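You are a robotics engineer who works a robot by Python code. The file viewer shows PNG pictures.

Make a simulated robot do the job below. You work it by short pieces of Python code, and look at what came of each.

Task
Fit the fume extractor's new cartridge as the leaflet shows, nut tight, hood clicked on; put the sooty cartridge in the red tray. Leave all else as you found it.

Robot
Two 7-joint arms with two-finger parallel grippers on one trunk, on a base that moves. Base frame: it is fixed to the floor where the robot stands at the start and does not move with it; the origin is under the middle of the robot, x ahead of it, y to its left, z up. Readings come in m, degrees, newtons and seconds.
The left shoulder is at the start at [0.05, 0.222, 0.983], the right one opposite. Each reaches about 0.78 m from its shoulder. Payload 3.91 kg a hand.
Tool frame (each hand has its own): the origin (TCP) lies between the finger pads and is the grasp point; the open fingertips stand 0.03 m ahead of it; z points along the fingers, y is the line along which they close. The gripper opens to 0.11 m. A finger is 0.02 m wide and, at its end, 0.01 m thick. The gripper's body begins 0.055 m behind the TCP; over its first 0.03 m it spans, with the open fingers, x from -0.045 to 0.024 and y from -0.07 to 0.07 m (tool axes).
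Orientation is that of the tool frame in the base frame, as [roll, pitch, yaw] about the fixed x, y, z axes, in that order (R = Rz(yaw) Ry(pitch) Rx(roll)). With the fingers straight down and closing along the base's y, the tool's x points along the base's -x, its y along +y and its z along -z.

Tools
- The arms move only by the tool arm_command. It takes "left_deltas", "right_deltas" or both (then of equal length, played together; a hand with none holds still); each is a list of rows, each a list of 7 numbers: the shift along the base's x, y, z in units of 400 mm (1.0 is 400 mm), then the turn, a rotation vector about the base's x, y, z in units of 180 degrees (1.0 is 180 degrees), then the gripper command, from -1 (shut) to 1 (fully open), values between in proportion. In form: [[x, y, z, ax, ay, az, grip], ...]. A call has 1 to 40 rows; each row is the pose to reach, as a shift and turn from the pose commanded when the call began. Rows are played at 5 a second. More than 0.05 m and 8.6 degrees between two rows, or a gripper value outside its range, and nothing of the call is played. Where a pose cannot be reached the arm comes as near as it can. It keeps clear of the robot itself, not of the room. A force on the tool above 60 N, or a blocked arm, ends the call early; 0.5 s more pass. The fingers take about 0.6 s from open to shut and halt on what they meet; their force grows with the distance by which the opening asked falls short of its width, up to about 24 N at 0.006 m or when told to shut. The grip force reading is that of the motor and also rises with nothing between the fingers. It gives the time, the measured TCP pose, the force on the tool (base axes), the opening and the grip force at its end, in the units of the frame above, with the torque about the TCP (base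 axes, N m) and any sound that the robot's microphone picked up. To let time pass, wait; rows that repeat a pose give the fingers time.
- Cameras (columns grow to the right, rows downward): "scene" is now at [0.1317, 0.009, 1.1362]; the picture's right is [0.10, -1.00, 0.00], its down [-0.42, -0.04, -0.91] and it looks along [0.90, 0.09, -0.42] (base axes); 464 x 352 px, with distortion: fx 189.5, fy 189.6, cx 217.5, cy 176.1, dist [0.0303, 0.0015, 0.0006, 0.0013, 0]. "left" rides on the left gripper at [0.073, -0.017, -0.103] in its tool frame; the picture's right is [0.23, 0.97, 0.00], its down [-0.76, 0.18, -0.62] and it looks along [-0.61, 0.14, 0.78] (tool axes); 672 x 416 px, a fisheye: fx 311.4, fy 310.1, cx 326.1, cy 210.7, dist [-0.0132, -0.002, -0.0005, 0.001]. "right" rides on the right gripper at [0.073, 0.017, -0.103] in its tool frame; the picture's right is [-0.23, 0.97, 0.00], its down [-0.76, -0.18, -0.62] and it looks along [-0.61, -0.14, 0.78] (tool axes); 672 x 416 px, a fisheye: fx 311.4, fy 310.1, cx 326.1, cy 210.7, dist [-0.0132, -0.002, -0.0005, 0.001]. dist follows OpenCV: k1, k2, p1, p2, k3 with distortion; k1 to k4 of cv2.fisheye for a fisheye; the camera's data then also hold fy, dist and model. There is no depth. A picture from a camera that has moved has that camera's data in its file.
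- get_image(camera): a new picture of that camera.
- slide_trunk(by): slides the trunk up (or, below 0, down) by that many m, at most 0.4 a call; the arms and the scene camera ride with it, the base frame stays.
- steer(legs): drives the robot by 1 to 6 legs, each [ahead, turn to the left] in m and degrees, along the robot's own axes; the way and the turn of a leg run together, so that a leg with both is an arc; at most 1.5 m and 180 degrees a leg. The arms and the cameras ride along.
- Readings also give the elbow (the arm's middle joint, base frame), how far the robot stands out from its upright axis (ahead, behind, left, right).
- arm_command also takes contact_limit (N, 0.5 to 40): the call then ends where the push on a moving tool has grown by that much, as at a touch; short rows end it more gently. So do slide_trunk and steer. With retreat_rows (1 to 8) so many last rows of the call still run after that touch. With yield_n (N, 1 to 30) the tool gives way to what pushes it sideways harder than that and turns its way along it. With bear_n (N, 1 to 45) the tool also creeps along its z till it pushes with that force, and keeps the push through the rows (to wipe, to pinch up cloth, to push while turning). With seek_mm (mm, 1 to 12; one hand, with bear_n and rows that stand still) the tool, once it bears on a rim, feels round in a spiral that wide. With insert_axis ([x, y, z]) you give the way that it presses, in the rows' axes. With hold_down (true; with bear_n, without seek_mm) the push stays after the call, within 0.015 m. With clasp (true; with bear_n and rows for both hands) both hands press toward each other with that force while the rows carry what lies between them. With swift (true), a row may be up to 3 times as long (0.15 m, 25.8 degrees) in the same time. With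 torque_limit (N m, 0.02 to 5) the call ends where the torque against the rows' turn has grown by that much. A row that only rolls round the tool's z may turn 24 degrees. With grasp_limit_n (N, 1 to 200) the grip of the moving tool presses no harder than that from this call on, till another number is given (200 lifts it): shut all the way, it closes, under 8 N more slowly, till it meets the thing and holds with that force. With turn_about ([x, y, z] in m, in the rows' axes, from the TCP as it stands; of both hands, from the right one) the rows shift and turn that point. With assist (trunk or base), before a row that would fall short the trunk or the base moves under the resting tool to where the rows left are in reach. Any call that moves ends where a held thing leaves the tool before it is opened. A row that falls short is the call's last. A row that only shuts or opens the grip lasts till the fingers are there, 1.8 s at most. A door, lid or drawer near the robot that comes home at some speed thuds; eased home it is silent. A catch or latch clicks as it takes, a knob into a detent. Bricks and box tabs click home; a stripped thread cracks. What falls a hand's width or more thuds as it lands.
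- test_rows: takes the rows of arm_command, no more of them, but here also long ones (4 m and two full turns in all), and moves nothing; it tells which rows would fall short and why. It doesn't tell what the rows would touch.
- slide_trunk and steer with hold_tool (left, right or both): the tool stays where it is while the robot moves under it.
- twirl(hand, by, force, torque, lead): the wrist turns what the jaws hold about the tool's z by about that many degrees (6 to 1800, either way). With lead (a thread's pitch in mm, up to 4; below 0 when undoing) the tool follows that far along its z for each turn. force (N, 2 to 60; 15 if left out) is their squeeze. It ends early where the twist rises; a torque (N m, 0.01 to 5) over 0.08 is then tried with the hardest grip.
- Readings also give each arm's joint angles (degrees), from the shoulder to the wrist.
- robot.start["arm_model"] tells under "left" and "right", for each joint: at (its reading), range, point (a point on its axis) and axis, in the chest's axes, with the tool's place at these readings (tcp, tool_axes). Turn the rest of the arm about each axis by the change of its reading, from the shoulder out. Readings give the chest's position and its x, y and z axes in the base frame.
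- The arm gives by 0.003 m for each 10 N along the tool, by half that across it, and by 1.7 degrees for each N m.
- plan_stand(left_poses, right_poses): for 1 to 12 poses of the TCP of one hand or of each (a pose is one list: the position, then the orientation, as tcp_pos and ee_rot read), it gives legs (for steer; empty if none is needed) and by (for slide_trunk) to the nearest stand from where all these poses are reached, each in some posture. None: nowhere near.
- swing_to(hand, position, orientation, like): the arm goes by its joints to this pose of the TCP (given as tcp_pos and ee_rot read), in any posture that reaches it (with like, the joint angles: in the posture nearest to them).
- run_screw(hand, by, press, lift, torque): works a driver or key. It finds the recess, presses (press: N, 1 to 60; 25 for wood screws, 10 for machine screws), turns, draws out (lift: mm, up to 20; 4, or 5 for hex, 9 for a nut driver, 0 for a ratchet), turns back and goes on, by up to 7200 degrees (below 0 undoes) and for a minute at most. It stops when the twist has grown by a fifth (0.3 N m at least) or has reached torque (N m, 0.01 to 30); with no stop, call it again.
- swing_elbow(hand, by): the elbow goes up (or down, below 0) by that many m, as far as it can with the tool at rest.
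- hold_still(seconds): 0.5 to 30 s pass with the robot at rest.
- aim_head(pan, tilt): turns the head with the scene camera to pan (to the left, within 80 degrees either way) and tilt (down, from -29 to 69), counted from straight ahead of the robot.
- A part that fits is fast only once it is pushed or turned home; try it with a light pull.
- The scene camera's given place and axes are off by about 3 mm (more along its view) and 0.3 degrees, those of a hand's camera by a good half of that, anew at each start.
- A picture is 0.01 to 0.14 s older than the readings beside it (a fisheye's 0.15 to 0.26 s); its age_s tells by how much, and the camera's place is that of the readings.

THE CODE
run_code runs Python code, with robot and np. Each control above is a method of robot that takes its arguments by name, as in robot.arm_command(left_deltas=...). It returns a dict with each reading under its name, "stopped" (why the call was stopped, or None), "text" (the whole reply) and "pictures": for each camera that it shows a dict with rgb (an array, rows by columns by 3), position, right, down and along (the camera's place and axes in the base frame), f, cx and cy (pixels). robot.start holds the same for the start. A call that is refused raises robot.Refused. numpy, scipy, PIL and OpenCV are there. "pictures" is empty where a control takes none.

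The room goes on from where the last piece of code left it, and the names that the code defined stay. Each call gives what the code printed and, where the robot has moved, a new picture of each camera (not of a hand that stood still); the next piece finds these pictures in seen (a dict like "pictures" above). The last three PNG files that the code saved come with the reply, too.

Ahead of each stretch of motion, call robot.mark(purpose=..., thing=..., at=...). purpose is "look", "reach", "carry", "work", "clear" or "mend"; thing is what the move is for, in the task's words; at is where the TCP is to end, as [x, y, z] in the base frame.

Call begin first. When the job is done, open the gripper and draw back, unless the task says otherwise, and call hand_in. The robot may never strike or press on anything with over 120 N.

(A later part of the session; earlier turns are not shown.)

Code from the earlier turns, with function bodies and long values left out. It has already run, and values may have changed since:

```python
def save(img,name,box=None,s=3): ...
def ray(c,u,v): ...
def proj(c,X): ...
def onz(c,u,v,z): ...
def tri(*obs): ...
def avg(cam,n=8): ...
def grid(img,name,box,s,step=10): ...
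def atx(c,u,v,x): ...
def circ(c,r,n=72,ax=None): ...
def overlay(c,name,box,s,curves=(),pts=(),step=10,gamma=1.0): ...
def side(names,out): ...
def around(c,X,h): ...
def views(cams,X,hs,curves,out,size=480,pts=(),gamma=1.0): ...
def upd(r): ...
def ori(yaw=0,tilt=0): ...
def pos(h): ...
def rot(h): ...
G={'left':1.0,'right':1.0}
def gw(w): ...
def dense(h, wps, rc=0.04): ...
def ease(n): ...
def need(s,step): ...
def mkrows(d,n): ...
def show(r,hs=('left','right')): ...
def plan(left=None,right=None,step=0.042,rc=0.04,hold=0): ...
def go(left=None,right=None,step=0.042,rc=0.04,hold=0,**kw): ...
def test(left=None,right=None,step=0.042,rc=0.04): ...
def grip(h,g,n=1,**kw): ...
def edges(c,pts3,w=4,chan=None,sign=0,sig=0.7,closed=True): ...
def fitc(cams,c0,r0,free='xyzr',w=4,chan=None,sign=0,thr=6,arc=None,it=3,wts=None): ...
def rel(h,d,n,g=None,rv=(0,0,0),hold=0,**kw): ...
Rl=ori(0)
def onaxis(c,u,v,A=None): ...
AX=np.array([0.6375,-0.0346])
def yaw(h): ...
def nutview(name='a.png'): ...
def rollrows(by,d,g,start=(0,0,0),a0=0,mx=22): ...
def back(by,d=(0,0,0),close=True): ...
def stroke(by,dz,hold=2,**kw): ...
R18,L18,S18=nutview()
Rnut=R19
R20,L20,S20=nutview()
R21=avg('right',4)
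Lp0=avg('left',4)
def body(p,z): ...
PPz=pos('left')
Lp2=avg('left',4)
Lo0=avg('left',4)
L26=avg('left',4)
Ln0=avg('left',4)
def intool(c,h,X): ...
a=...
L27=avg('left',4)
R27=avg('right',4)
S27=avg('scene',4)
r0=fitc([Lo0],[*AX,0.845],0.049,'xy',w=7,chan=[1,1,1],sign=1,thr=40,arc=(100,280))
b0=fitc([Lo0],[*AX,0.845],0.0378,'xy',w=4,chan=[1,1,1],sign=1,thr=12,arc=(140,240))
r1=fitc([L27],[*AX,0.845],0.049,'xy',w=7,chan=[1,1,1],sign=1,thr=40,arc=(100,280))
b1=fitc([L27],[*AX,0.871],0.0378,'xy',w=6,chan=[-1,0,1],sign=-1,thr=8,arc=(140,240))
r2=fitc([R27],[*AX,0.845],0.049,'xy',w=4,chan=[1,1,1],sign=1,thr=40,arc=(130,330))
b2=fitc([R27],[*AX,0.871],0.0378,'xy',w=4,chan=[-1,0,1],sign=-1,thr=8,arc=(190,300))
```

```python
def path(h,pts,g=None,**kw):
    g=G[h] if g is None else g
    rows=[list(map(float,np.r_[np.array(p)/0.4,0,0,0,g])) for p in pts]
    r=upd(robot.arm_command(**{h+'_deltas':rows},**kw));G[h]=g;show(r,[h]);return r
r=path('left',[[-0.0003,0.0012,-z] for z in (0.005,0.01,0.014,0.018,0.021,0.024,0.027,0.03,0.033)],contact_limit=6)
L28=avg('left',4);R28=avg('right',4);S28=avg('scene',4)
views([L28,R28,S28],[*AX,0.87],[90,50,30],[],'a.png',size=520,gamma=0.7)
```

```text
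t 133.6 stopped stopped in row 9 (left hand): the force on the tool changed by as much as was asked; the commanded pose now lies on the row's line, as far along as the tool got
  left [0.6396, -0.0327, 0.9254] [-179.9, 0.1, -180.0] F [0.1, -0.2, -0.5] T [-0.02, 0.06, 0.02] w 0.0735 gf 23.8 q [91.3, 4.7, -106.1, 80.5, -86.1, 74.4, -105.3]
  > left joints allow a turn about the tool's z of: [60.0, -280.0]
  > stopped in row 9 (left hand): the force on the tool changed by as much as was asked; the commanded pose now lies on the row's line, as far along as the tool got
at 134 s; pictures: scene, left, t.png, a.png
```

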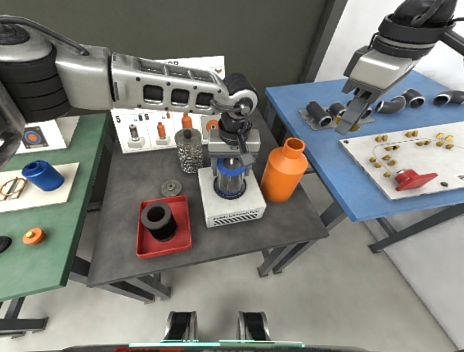

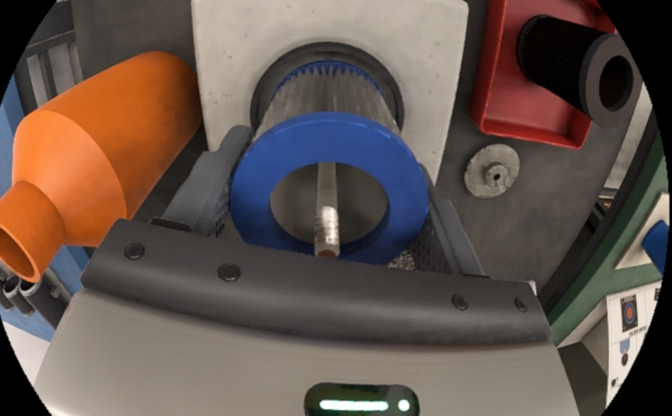

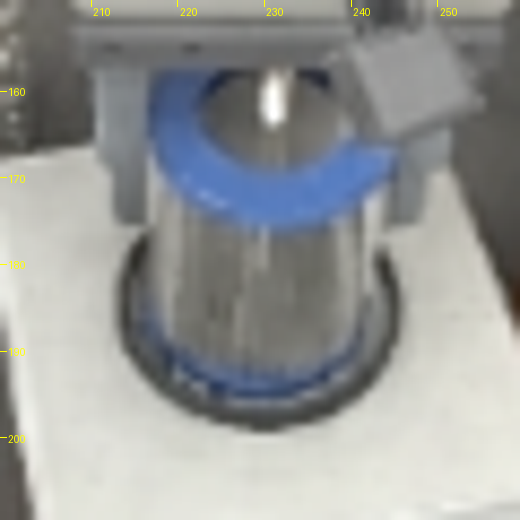

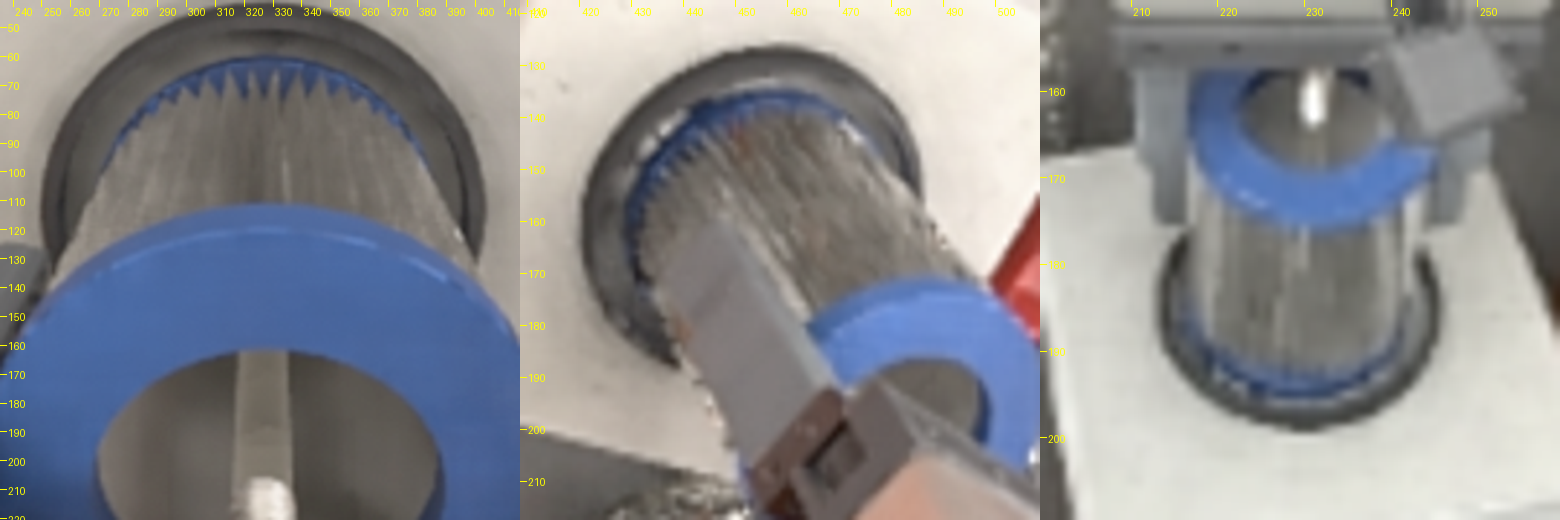

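```python
xb=fitc([L26,Ln0,L28],[0.677,0.158,0.767],0.0343,'xyzr',w=4,chan=[1,1,1],sign=-1,thr=20)
robot.mark(purpose="clear",thing="new cartridge",at=[0.64,-0.034,1.01])
r=grip('left',gw(0.098))
robot.mark(purpose="reach",thing="cover plate",at=[0.677,0.158,0.7985])
r=go(left=[([0.639,-0.034,1.025],None,None),([0.677,0.158,1.0],Rl,gw(0.045)),([0.677,0.158,0.825],None,None)],rc=0.04,hold=1)
L29=avg('left',4);R29=avg('right',4)
xb=fitc([L29],[0.677,0.158,0.767],0.0343,'xy',w=6,chan=[1,1,1],sign=-1,thr=20)
xb2=fitc([Lp2],[0.677,0.158,0.767],0.0343,'xy',w=6,chan=[1,1,1],sign=-1,thr=20)
print(xb[:2]-pos('left')[:2], xb2[:2]-PPz[:2])
views([L29],xb[:3],[90],[circ(xb[:3],xb[3])],'a.png',size=600)
```

```text
fit [0.6769 0.1586 0.7706 0.0342] rms 0.37 med 0.27 n 216
t 134.1 stopped None
  left [0.6397, -0.0326, 0.9253] [-179.9, 0.1, -180.0] F [0.2, 0.2, 0.1] T [0.01, 0.01, 0.0] w 0.0973 gf 0.0 q [91.2, 4.7, -106.1, 80.4, -86.1, 74.4, -105.3]
  > left joints allow a turn about the tool's z of: [60.0, -280.0]
t 137.3 stopped None
  left [0.6801, 0.1591, 0.8253] [179.8, 0.1, 179.9] F [0.8, -0.3, 0.3] T [0.03, -0.02, 0.03] w 0.0457 gf 0.0 q [81.5, 29.7, -111.1, 81.8, -94.6, 64.1, -125.7]
  > left joints allow a turn about the tool's z of: [40.0, -300.0]
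fit [0.6773 0.1575 0.767  0.0343] rms 0.48 med 0.33 n 65
fit [0.6783 0.16   0.767  0.0343] rms 1.2 med 0.74 n 42
[-0.0028 -0.0016] [0.0009 0.0017]
at 137 s; pictures: scene, left, t.png, a.png
```

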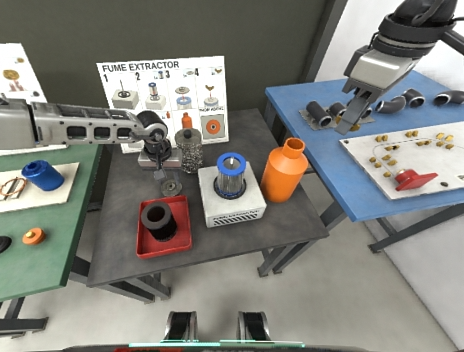

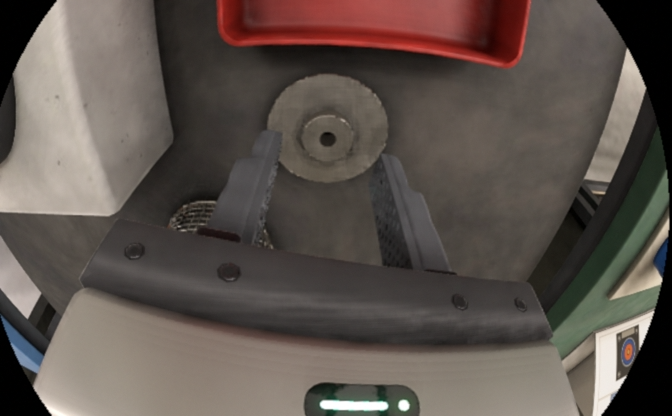

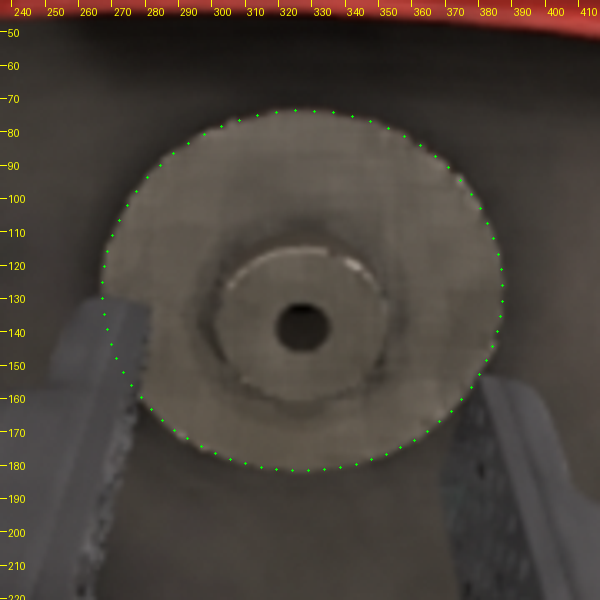

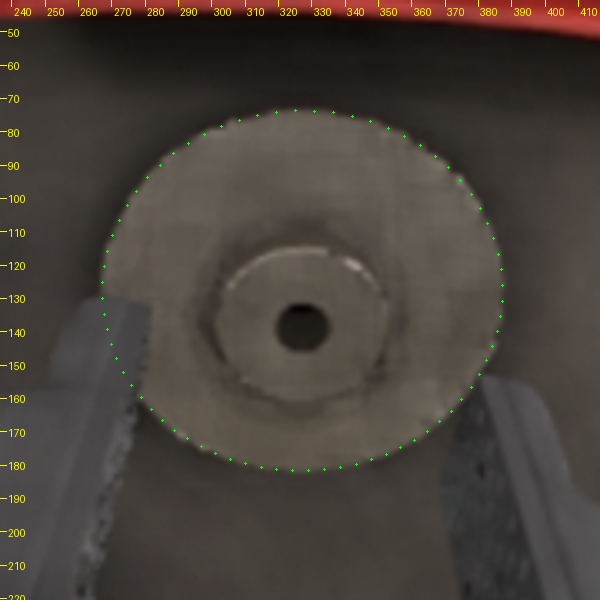

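```python
h_now=onz(L29,327.3,138.7,0.7745)-pos('left'); h_ref=onz(Lp2,327.3,168.5,0.7745)-PPz
d=h_now-h_ref; print(h_now,h_ref,d)
dz=0.7985-pos('left')[2]
r=path('left',[[d[0]*0.7,d[1]*0.7,dz*0.4],[d[0],d[1],dz*0.75],[d[0],d[1],dz*0.93],[d[0],d[1],dz]],g=gw(0.04))
r=grip('left',-1,2)
Lp3=avg('left',4)
side([overlay(Lp0,'/tmp/t.png',(250,70,410,230),4).copy(),overlay(Lp3,'/tmp/t.png',(250,70,410,230),4).copy()],'a.png')
```

```text
[-0.002  -0.0015 -0.0508] [ 0.003  0.002 -0.023] [-0.005  -0.0035 -0.0278]
t 138.4 stopped None
  left [0.6734, 0.1539, 0.7983] [179.8, 0.1, 179.9] F [-0.2, -0.3, 1.0] T [-0.01, 0.03, -0.02] w 0.0393 gf 0.1 q [78.4, 28.1, -112.0, 79.9, -96.5, 61.6, -124.9]
  > left joints allow a turn about the tool's z of: [40.0, -300.0]
t 139.2 stopped None
  left [0.6734, 0.1538, 0.7983] [179.9, 0.2, 179.9] F [-0.7, -0.5, 0.9] T [-0.04, 0.03, 0.01] w 0.0268 gf 24.7 q [78.4, 28.1, -112.0, 79.9, -96.5, 61.5, -124.9]
  > left joints allow a turn about the tool's z of: [40.0, -300.0]
at 139 s; pictures: scene, left, t.png, a.png
```

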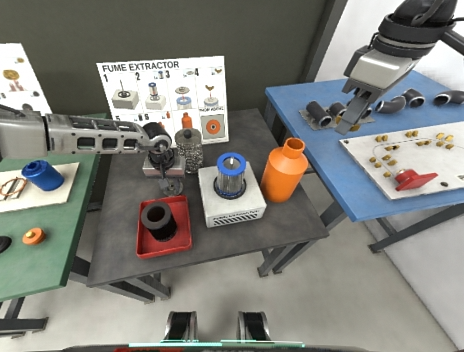

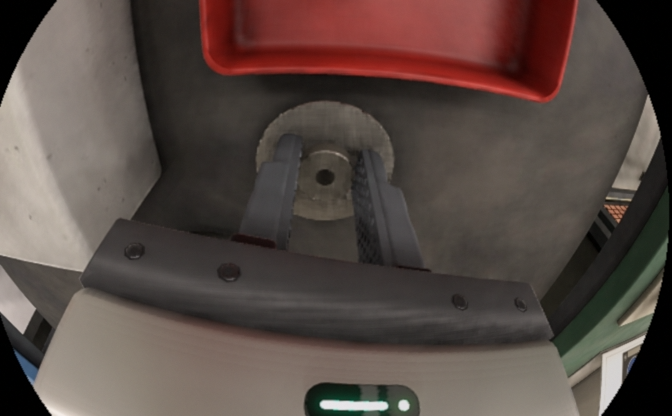

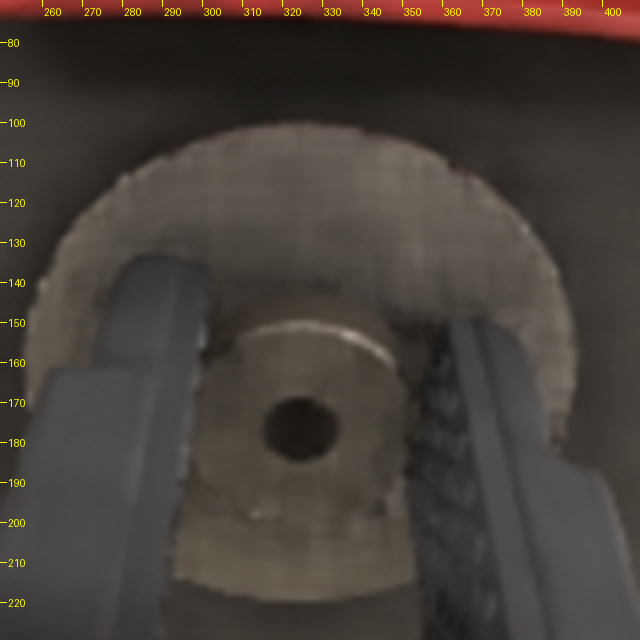

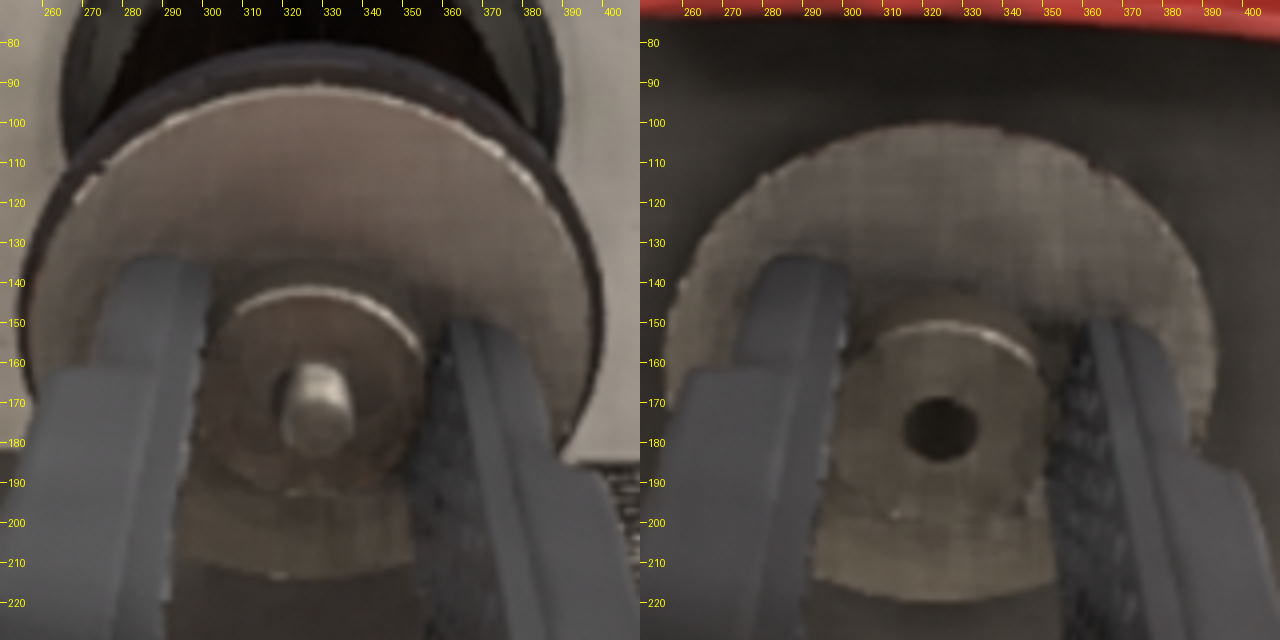

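```python
def relcam(c,u,v,dz):
    o,d=ray(c,u,v); return d*(-dz)/d[2]
print(relcam(Lp0,327.3,168.5,0.103+0.0235),relcam(Lp3,324.5,176.8,0.103+0.0235))
robot.mark(purpose="carry",thing="cover plate",at=[0.634,-0.035,0.974])
r=go(left=[([0.673,0.154,1.03],None,None),([0.634,-0.035,1.03],Rl,None),([0.634,-0.035,1.002],None,None)],rc=0.05,hold=2)
L30=avg('left',6);R30=avg('right',6);S30=avg('scene',6)
side([overlay(Lp0,'/tmp/t.png',(240,25,420,230),3.2,gamma=0.7).copy(),overlay(L30,'/tmp/t.png',(240,25,420,230),3.2,gamma=0.7).copy(),overlay(R30,'/tmp/t.png',(440,160,530,250),6).copy()],'a.png')
```

```text
[ 0.0739  0.018  -0.1265] [ 0.0785  0.0178 -0.1265]
t 142.3 stopped None
  left [0.635, -0.034, 1.0043] [180.0, 0.0, 179.8] F [1.2, 0.6, -0.3] T [-0.03, 0.01, 0.01] w 0.0268 gf 23.7 q [98.5, 6.3, -100.4, 83.5, -80.5, 81.6, -104.7]
  > left joints allow a turn about the tool's z of: [60.0, -300.0]
at 142 s; pictures: scene, left, t.png, a.png
```

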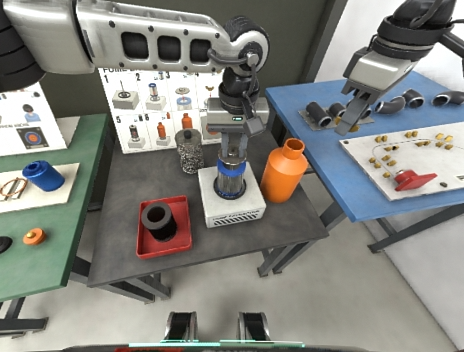

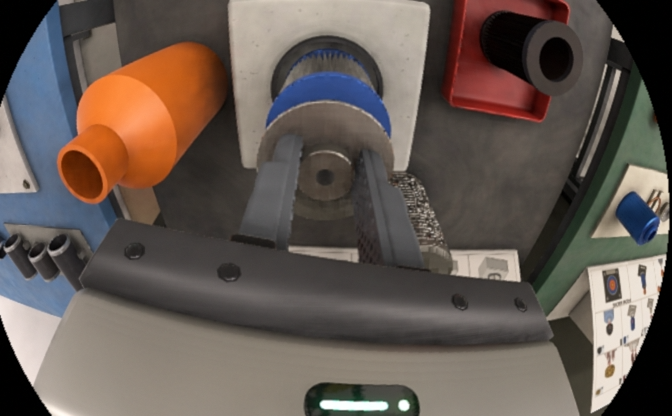

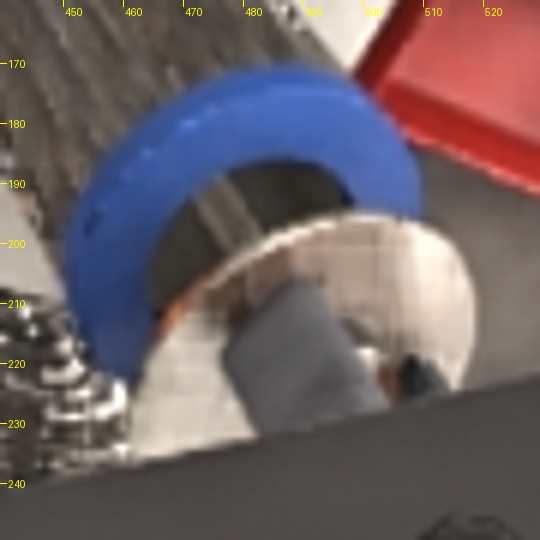

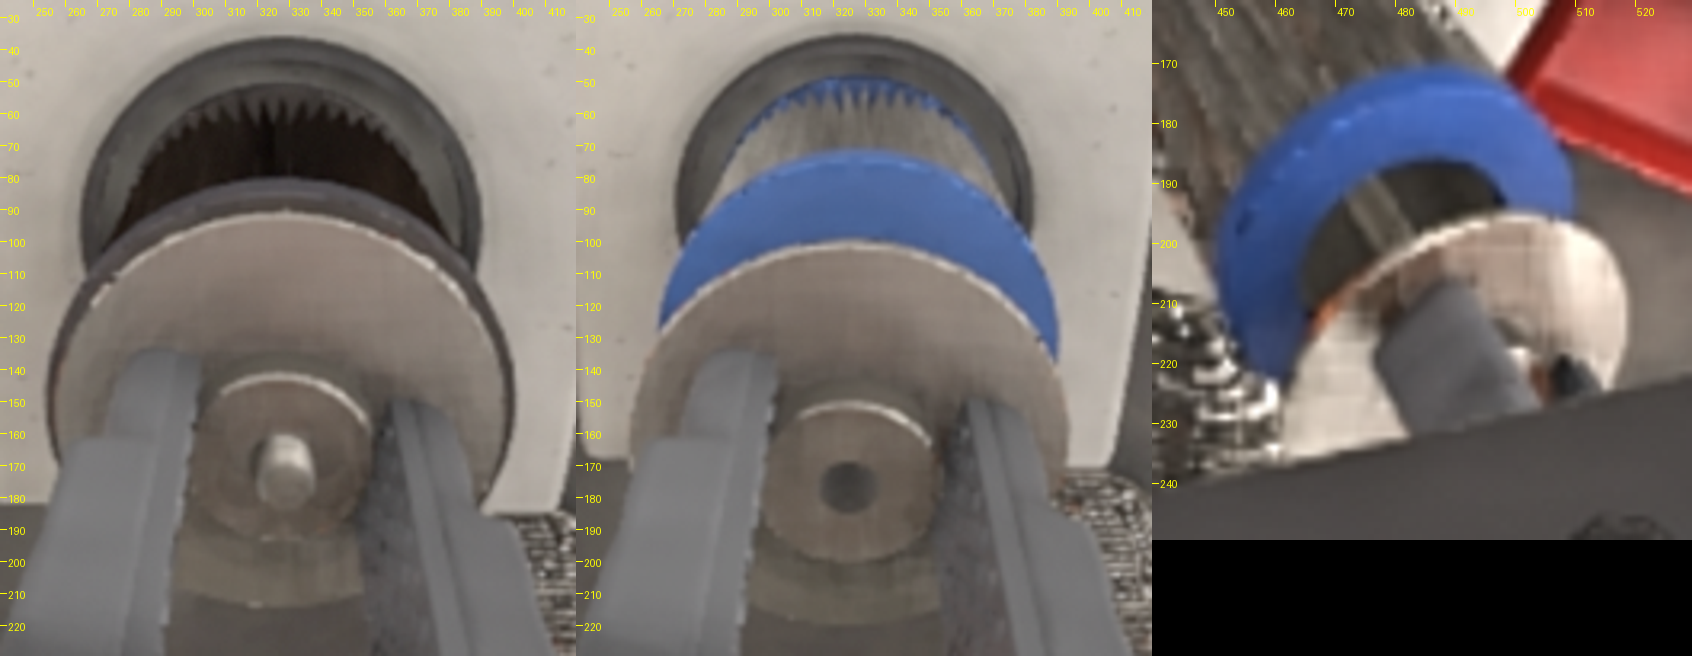

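```python
def atpose(c,ztcp):
    c=dict(c); c['position']=np.array([c['position'][0],c['position'][1],ztcp+0.103]); return c
A=atpose(Lp0,0.9738);B=atpose(L30,1.0035)
res={}
for n,c,z in(('ref',A,0.9738),('now',B,1.0035)):
    ring=fitc([c],[*AX,0.845],0.049,'xy',w=7,chan=[1,1,1],sign=1,thr=40,arc=(100,280))
    hole=onz(c,*((327.3,168.5) if n=='ref' else (324.6,176.7)),z-0.0235)
    pl=fitc([c],[hole[0],hole[1],z-0.0305],0.0343,'xy',w=5,chan=[1,1,1],sign=-1,thr=20,arc=(120,250))
    print(n,'hole-ring',hole[:2]-ring[:2],'plate-ring',pl[:2]-ring[:2]); res[n]=hole[:2]-ring[:2]
print('rod vs hole in ref',onz(A,328.5,168.2,0.9738-0.0235)-onz(A,327.3,168.5,0.9738-0.0235))
a=fitc([R21],[*AX,0.9435],0.0343,'xy',w=3,chan=[1,1,1],sign=-1,thr=40,arc=(170,340))
b=fitc([R30],[*AX,0.9732],0.0343,'xy',w=3,chan=[1,1,1],sign=-1,thr=40,arc=(170,300))
ra=fitc([R21],[*AX,0.845],0.049,'xy',w=4,chan=[1,1,1],sign=1,thr=40,arc=(130,330));rb=fitc([R30],[*AX,0.845],0.049,'xy',w=4,chan=[1,1,1],sign=1,thr=40,arc=(130,330))
print('R cam: now-ref',(b-rb)[:2]-(a-ra)[:2],' L cam',res['now']-res['ref'])
```

```text
fit [ 0.638  -0.0347  0.845   0.049 ] rms 0.31 med 0.31 n 37
fit [ 0.637  -0.0355  0.9433  0.0343] rms 0.4 med 0.35 n 27
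ref hole-ring [ 0.001  -0.0004] plate-ring [-0.0009 -0.0008]
fit [ 0.6372 -0.0337  0.845   0.049 ] rms 0.36 med 0.32 n 37
fit [ 0.6382 -0.0339  0.973   0.0343] rms 0.36 med 0.36 n 23
now hole-ring [0.0033 0.0001] plate-ring [ 0.001  -0.0003]
rod vs hole in ref [-0.0003  0.0005  0.    ]
fit [ 0.6375 -0.0336  0.9435  0.0343] rms 0.23 med 0.14 n 35
fit [ 0.6395 -0.034   0.9732  0.0343] rms 0.47 med 0.24 n 27
fit [ 0.6373 -0.035   0.845   0.049 ] rms 0.36 med 0.34 n 41
fit [ 0.6374 -0.0346  0.845   0.049 ] rms 0.35 med 0.24 n 41
R cam: now-ref [ 0.0019 -0.0008]  L cam [0.0022 0.0005]
at 142 s; pictures: none, as the robot has not moved
```

```python
r=path('left',[[-0.0023,0.0003,-z] for z in (0.002,0.005,0.008,0.011,0.015,0.019,0.023,0.027,0.030,0.033,0.036)],contact_limit=4)
L31=avg('left',4);R31=avg('right',4)
side([overlay(Lp0,'/tmp/t.png',(240,25,420,230),3.2,gamma=0.7).copy(),overlay(L31,'/tmp/t.png',(240,25,420,230),3.2,gamma=0.7).copy(),overlay(R31,'/tmp/t.png',(440,160,530,250),6).copy()],'a.png')
```

```text
t 144.9 stopped stopped in row 11 (left hand): the force on the tool changed by as much as was asked; the commanded pose now lies on the row's line, as far along as the tool got
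  left [0.6335, -0.0338, 0.9732] [179.9, 0.1, 179.8] F [1.5, -0.3, 0.6] T [0.03, -0.08, 0.02] w 0.0268 gf 24.5 q [95.6, 6.0, -102.5, 84.0, -83.2, 78.7, -103.7]
  > left joints allow a turn about the tool's z of: [60.0, -280.0]
  > stopped in row 11 (left hand): the force on the tool changed by as much as was asked; the commanded pose now lies on the row's line, as far along as the tool got
at 145 s; pictures: scene, left, t.png, a.png
```

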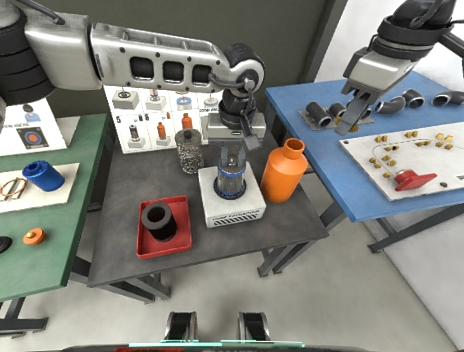

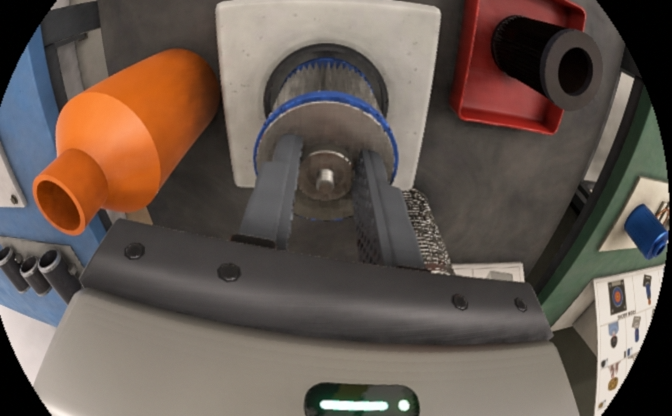

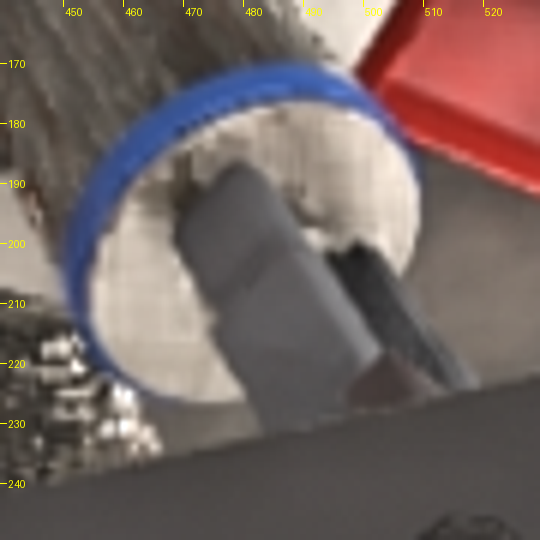

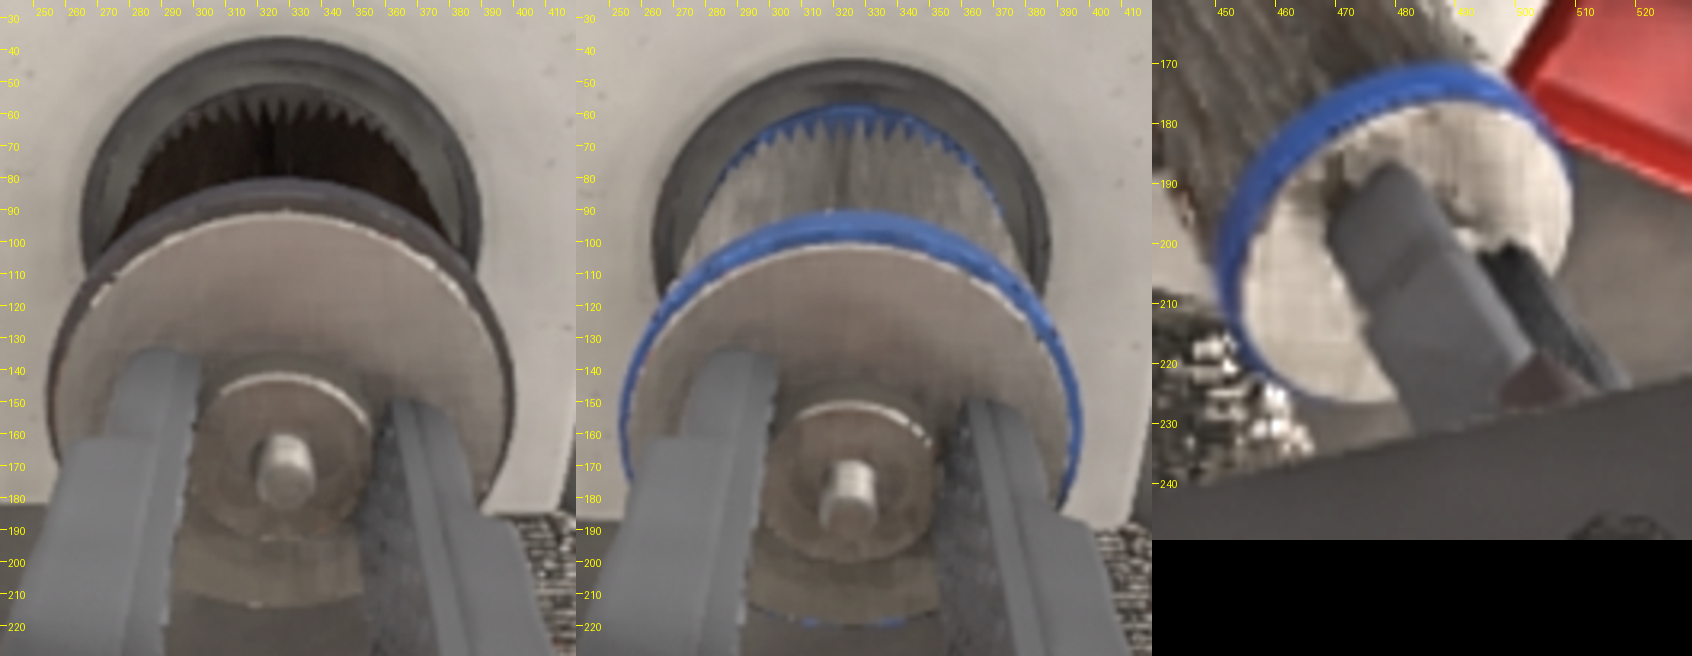

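```python
robot.mark(purpose="clear",thing="cover plate",at=[0.66,0.19,1.05])
r=grip('left',gw(0.045))
r=go(left=[([0.6335,-0.034,1.04],None,None),([0.66,0.19,1.05],Rl,None)])
robot.mark(purpose="carry",thing="wing nut",at=[0.6383,-0.0342,0.988])
r=go(right=[([0.6383,-0.0342,1.06],ori(41.3),None),([0.6383,-0.0342,1.003],None,None)],hold=2)
R32=avg('right',6);L32=avg('left',6);S32=avg('scene',4)
side([overlay(Rnut,'/tmp/t.png',(250,25,410,225),3.3).copy(),overlay(R32,'/tmp/t.png',(250,25,410,225),3.3).copy(),overlay(L32,'/tmp/t.png',(15,20,105,110),7).copy()],'a.png')
```

```text
t 145.5 stopped None
  left [0.6297, -0.0331, 0.9736] [179.9, 0.1, 179.8] F [0.6, -0.2, -0.3] T [0.0, -0.02, 0.0] w 0.0449 gf 0.0 q [95.7, 6.3, -102.5, 84.5, -83.3, 78.7, -103.5]
  > left joints allow a turn about the tool's z of: [60.0, -280.0]
t 148.1 stopped None
  left [0.6611, 0.1892, 1.0474] [-179.9, -0.3, -179.7] F [0.2, 0.4, -0.1] T [0.02, 0.03, -0.02] w 0.0449 gf 0.2 q [103.6, 42.0, -99.5, 97.0, -79.8, 88.4, -126.1]
  > left joints allow a turn about the tool's z of: [40.0, -300.0]
t 150.4 stopped None
  right [0.6423, -0.0332, 1.0027] [179.8, -0.2, -138.9] F [0.4, -0.1, 0.8] T [0.01, -0.01, -0.02] w 0.017 gf 23.7 q [99.1, 19.0, -101.1, 92.4, -81.5, 81.6, -148.9]
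  > right joints allow a turn about the tool's z of: [340.0, -20.0]
at 150 s; pictures: scene, right, left, t.png, a.png
```

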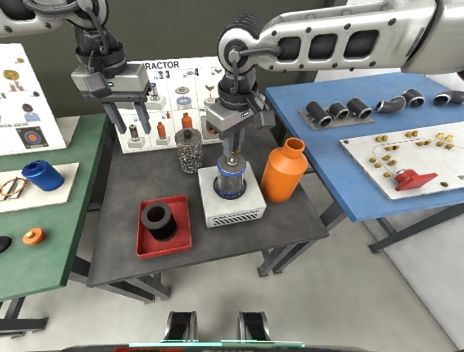

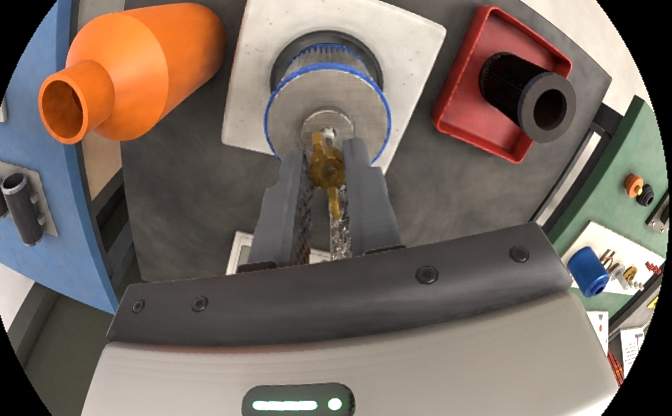

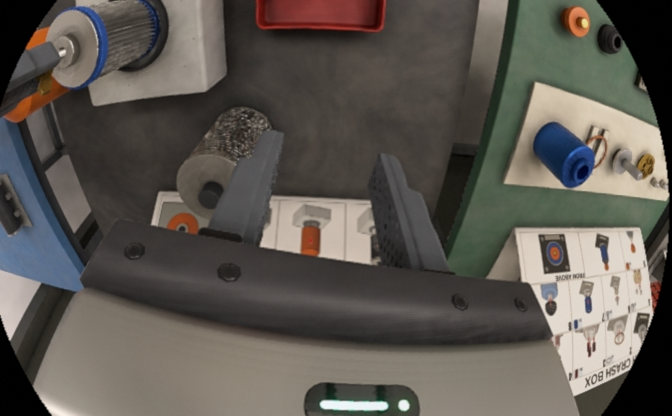

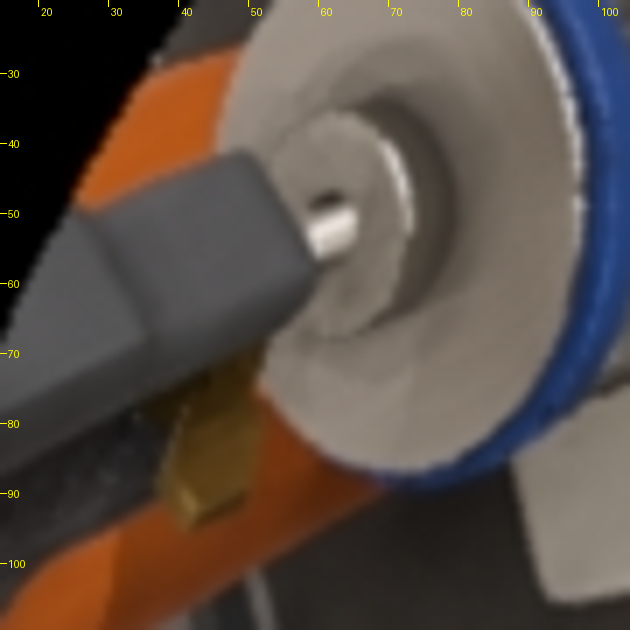

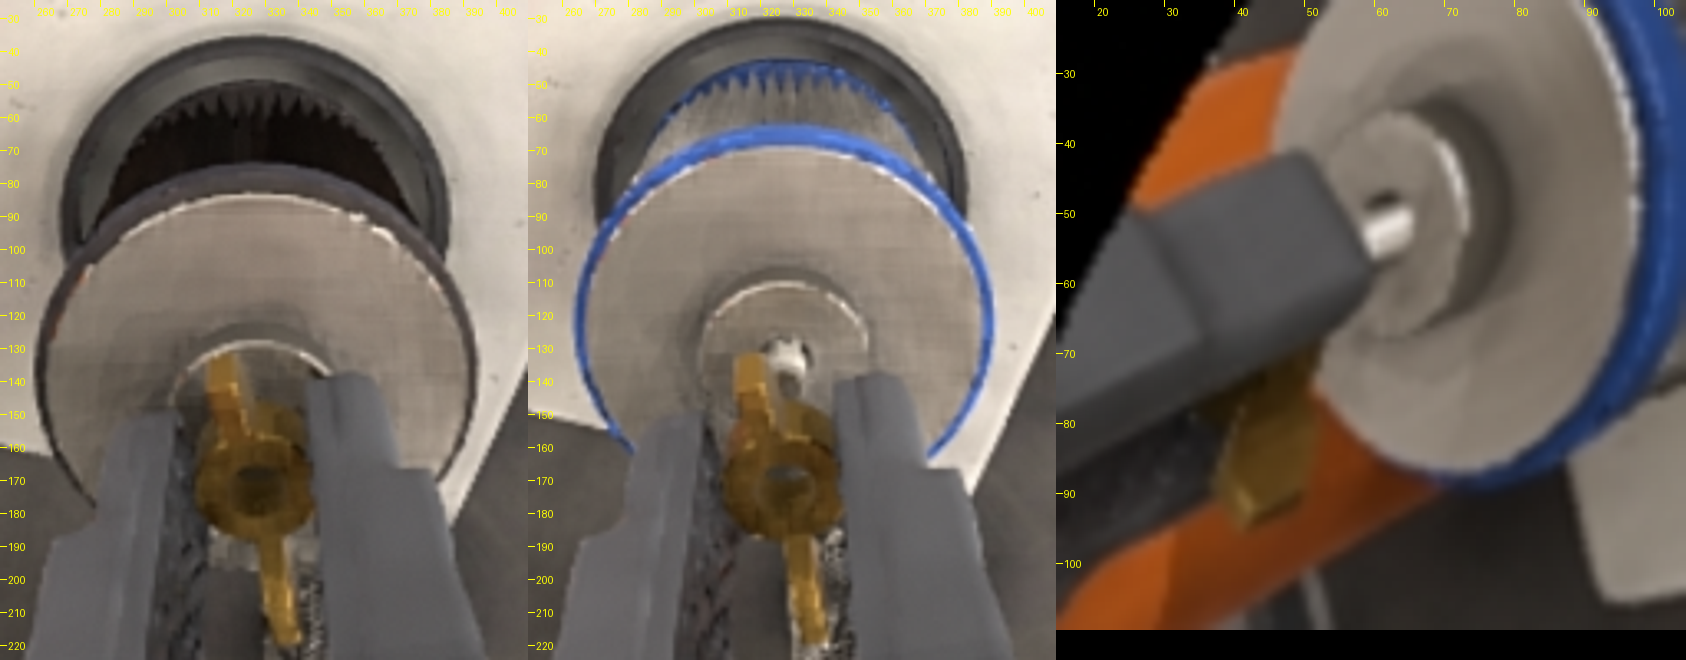

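```python
def ringrel(c,z):
    c=atpose(c,z); f=fitc([c],[*AX,0.845],0.049,'xy',w=8,chan=[1,1,1],sign=1,thr=40,arc=(125,305)); return f[:2]-c['position'][:2],c
a,Ac=ringrel(Rnut,0.9895);b,Bc=ringrel(R32,1.003);c_,Cc=ringrel(R20,1.0142);d_,Dc=ringrel(R18,0.9845)
print('shift needed',b-a,' (R20:',c_-a,' R18:',d_-a,')')
print('rod base now',onz(Bc,328.3,132.5,0.951)[:2]-Bc['position'][:2],' rod top now',onz(Bc,328.7,141.5,0.9617)[:2]-Bc['position'][:2],'nut',onz(Bc,328.3,172,1.003-0.0195)[:2]-Bc['position'][:2],'nut ref',onz(Ac,327.7,172,0.9895-0.0195)[:2]-Ac['position'][:2],'ring ref',a,'ring now',b)
overlay(R32,'a.png',(295,105,360,195),10,gamma=0.8)
```

```text
fit [ 0.638  -0.0321  0.845   0.049 ] rms 0.4 med 0.35 n 37
fit [ 0.6381 -0.034   0.845   0.049 ] rms 0.34 med 0.31 n 37
fit [ 0.6394 -0.0332  0.845   0.049 ] rms 0.22 med 0.17 n 37
fit [ 0.6368 -0.0325  0.845   0.049 ] rms 0.44 med 0.36 n 37
shift needed [-0.0034 -0.0022]  (R20: [-0.0001 -0.0004]  R18: [-0.0005 -0.0012] )
rod base now [0.0601 0.0338]  rod top now [0.0603 0.0341] nut [0.0651 0.0361] nut ref [0.0654 0.0361] ring ref [0.0658 0.0364] ring now [0.0624 0.0342]
at 150 s; pictures: a.png
```

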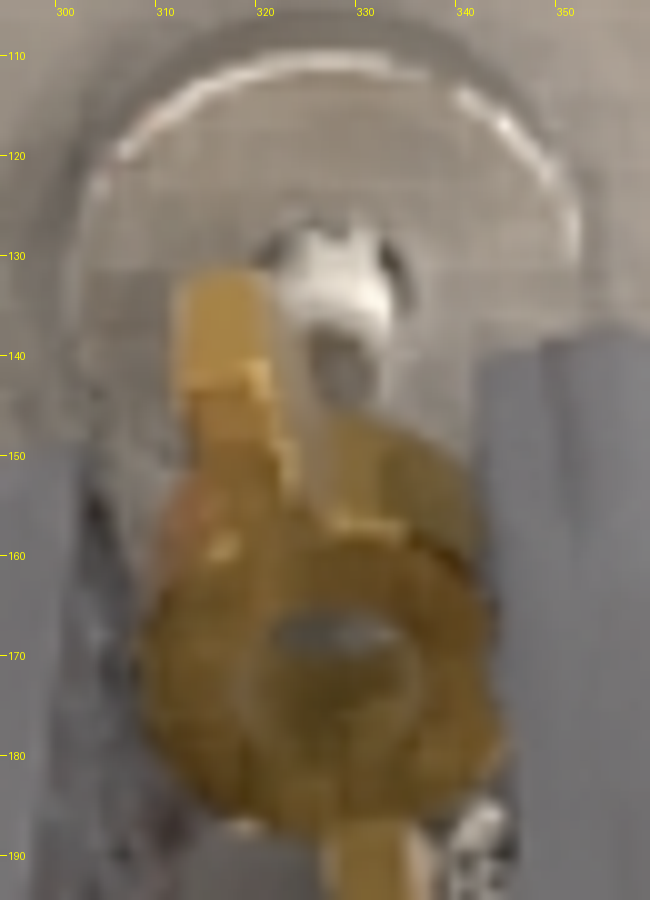

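```python
r=path('right',[[-0.0036,-0.0017,-z] for z in (0.001,0.003,0.006,0.009,0.012,0.015,0.018,0.021)],contact_limit=4)
R33=avg('right',6);L33=avg('left',6)
b,Bc=ringrel(R33,pos('right')[2]);print('shift',b-a)
side([overlay(Rnut,'/tmp/t.png',(280,100,380,225),5).copy(),overlay(R33,'/tmp/t.png',(280,100,380,225),5).copy(),overlay(L33,'/tmp/t.png',(15,20,105,110),7).copy()],'a.png')
```

```text
t 152.4 stopped stopped in row 7 (right hand): the force on the tool changed by as much as was asked; the commanded pose now lies on the row's line, as far along as the tool got
  right [0.6359, -0.0365, 0.9905] [179.8, -0.2, -138.9] F [-0.8, 0.6, 0.8] T [0.02, -0.03, -0.02] w 0.017 gf 24.2 q [98.0, 19.8, -101.8, 94.3, -82.9, 80.4, -147.7]
  > right joints allow a turn about the tool's z of: [340.0, -20.0]
  > stopped in row 7 (right hand): the force on the tool changed by as much as was asked; the commanded pose now lies on the row's line, as far along as the tool got
fit [ 0.6364 -0.0326  0.845   0.049 ] rms 0.39 med 0.33 n 37
shift [0.0027 0.001 ]
at 152 s; pictures: scene, right, t.png, a.png
```

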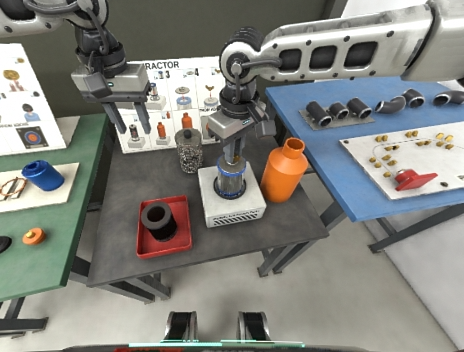

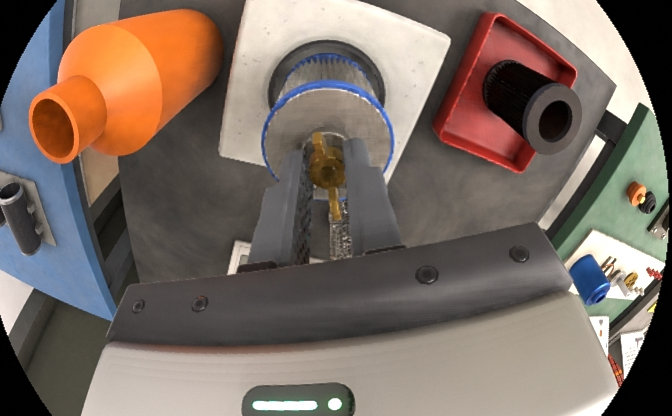

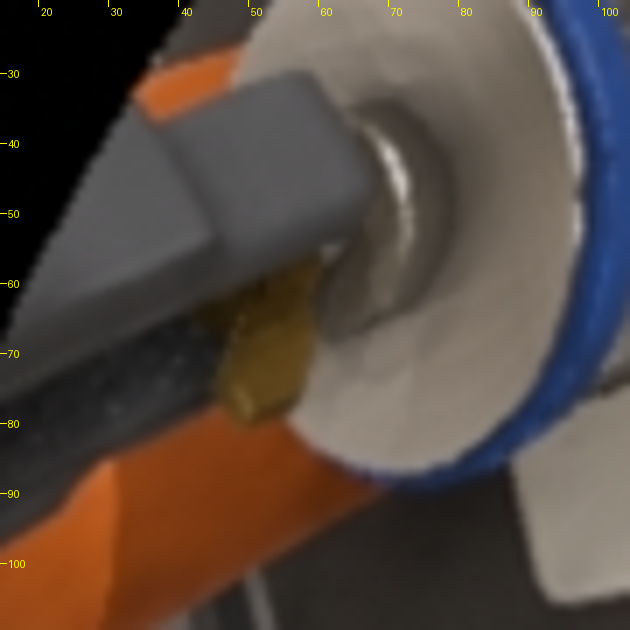

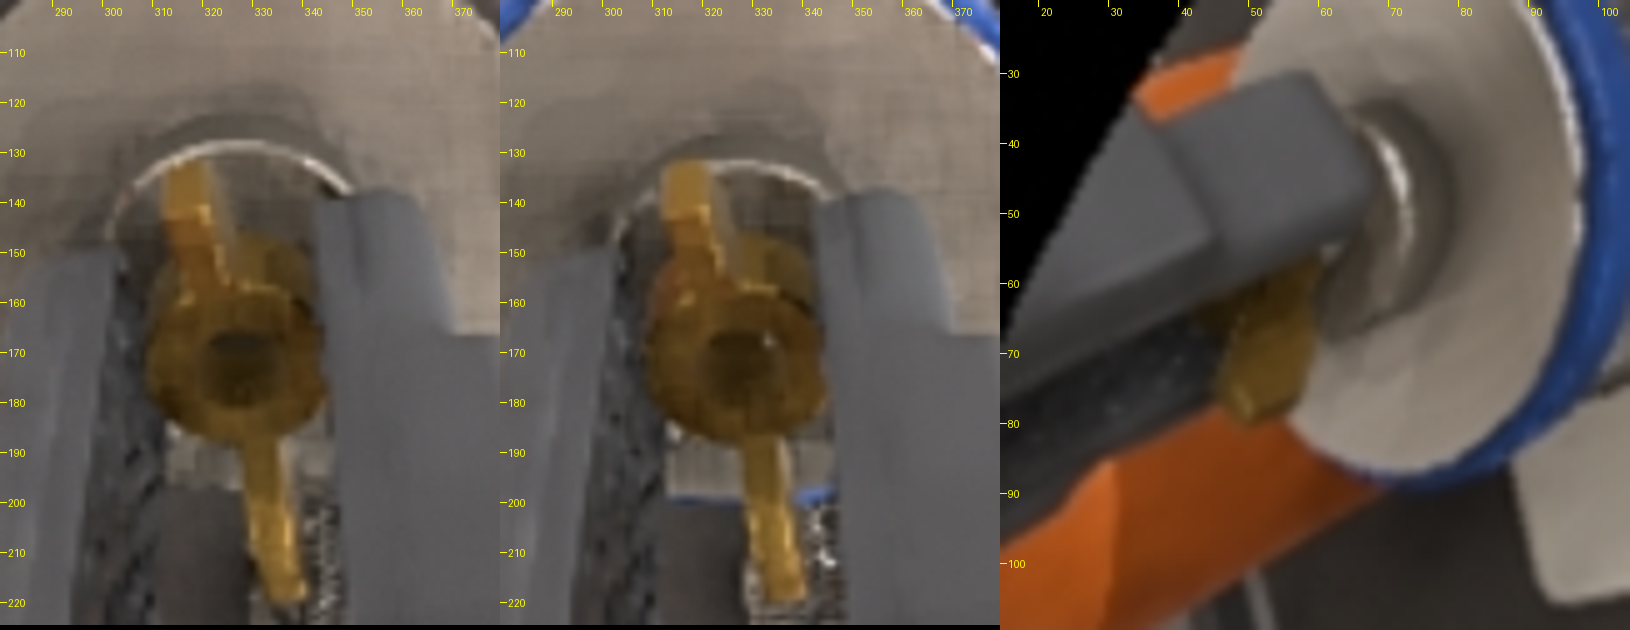

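```python
r=path('right',[[0.0012,0.0005,0.0008],[0.0024,0.001,0.0008],[0.0024,0.001,0.0]]+[[0.0024,0.001,-z] for z in (0.0015,0.003,0.0045,0.006,0.0075)],contact_limit=4)
R34=avg('right',6);L34=avg('left',6)
b,Bc=ringrel(R34,pos('right')[2]);print('shift',b-a)
side([overlay(R18,'/tmp/t.png',(280,100,380,225),5).copy(),overlay(R34,'/tmp/t.png',(280,100,380,225),5).copy(),overlay(L34,'/tmp/t.png',(15,20,105,110),7).copy()],'a.png')
```

```text
t 154.2 stopped stopped in row 7 (right hand): the force on the tool changed by as much as was asked; the commanded pose now lies on the row's line, as far along as the tool got
  right [0.6397, -0.0335, 0.9887] [179.9, -0.3, -138.9] F [-0.5, -2.0, -4.5] T [-0.06, -0.03, -0.05] w 0.0169 gf 24.1 q [97.6, 19.2, -101.9, 93.3, -83.1, 80.4, -148.0]
  > right joints allow a turn about the tool's z of: [340.0, -20.0]
  > stopped in row 7 (right hand): the force on the tool changed by as much as was asked; the commanded pose now lies on the row's line, as far along as the tool got
fit [ 0.6366 -0.033   0.845   0.049 ] rms 0.26 med 0.21 n 37
shift [ 0.0004 -0.0005]
at 154 s; pictures: scene, right, t.png, a.png
```

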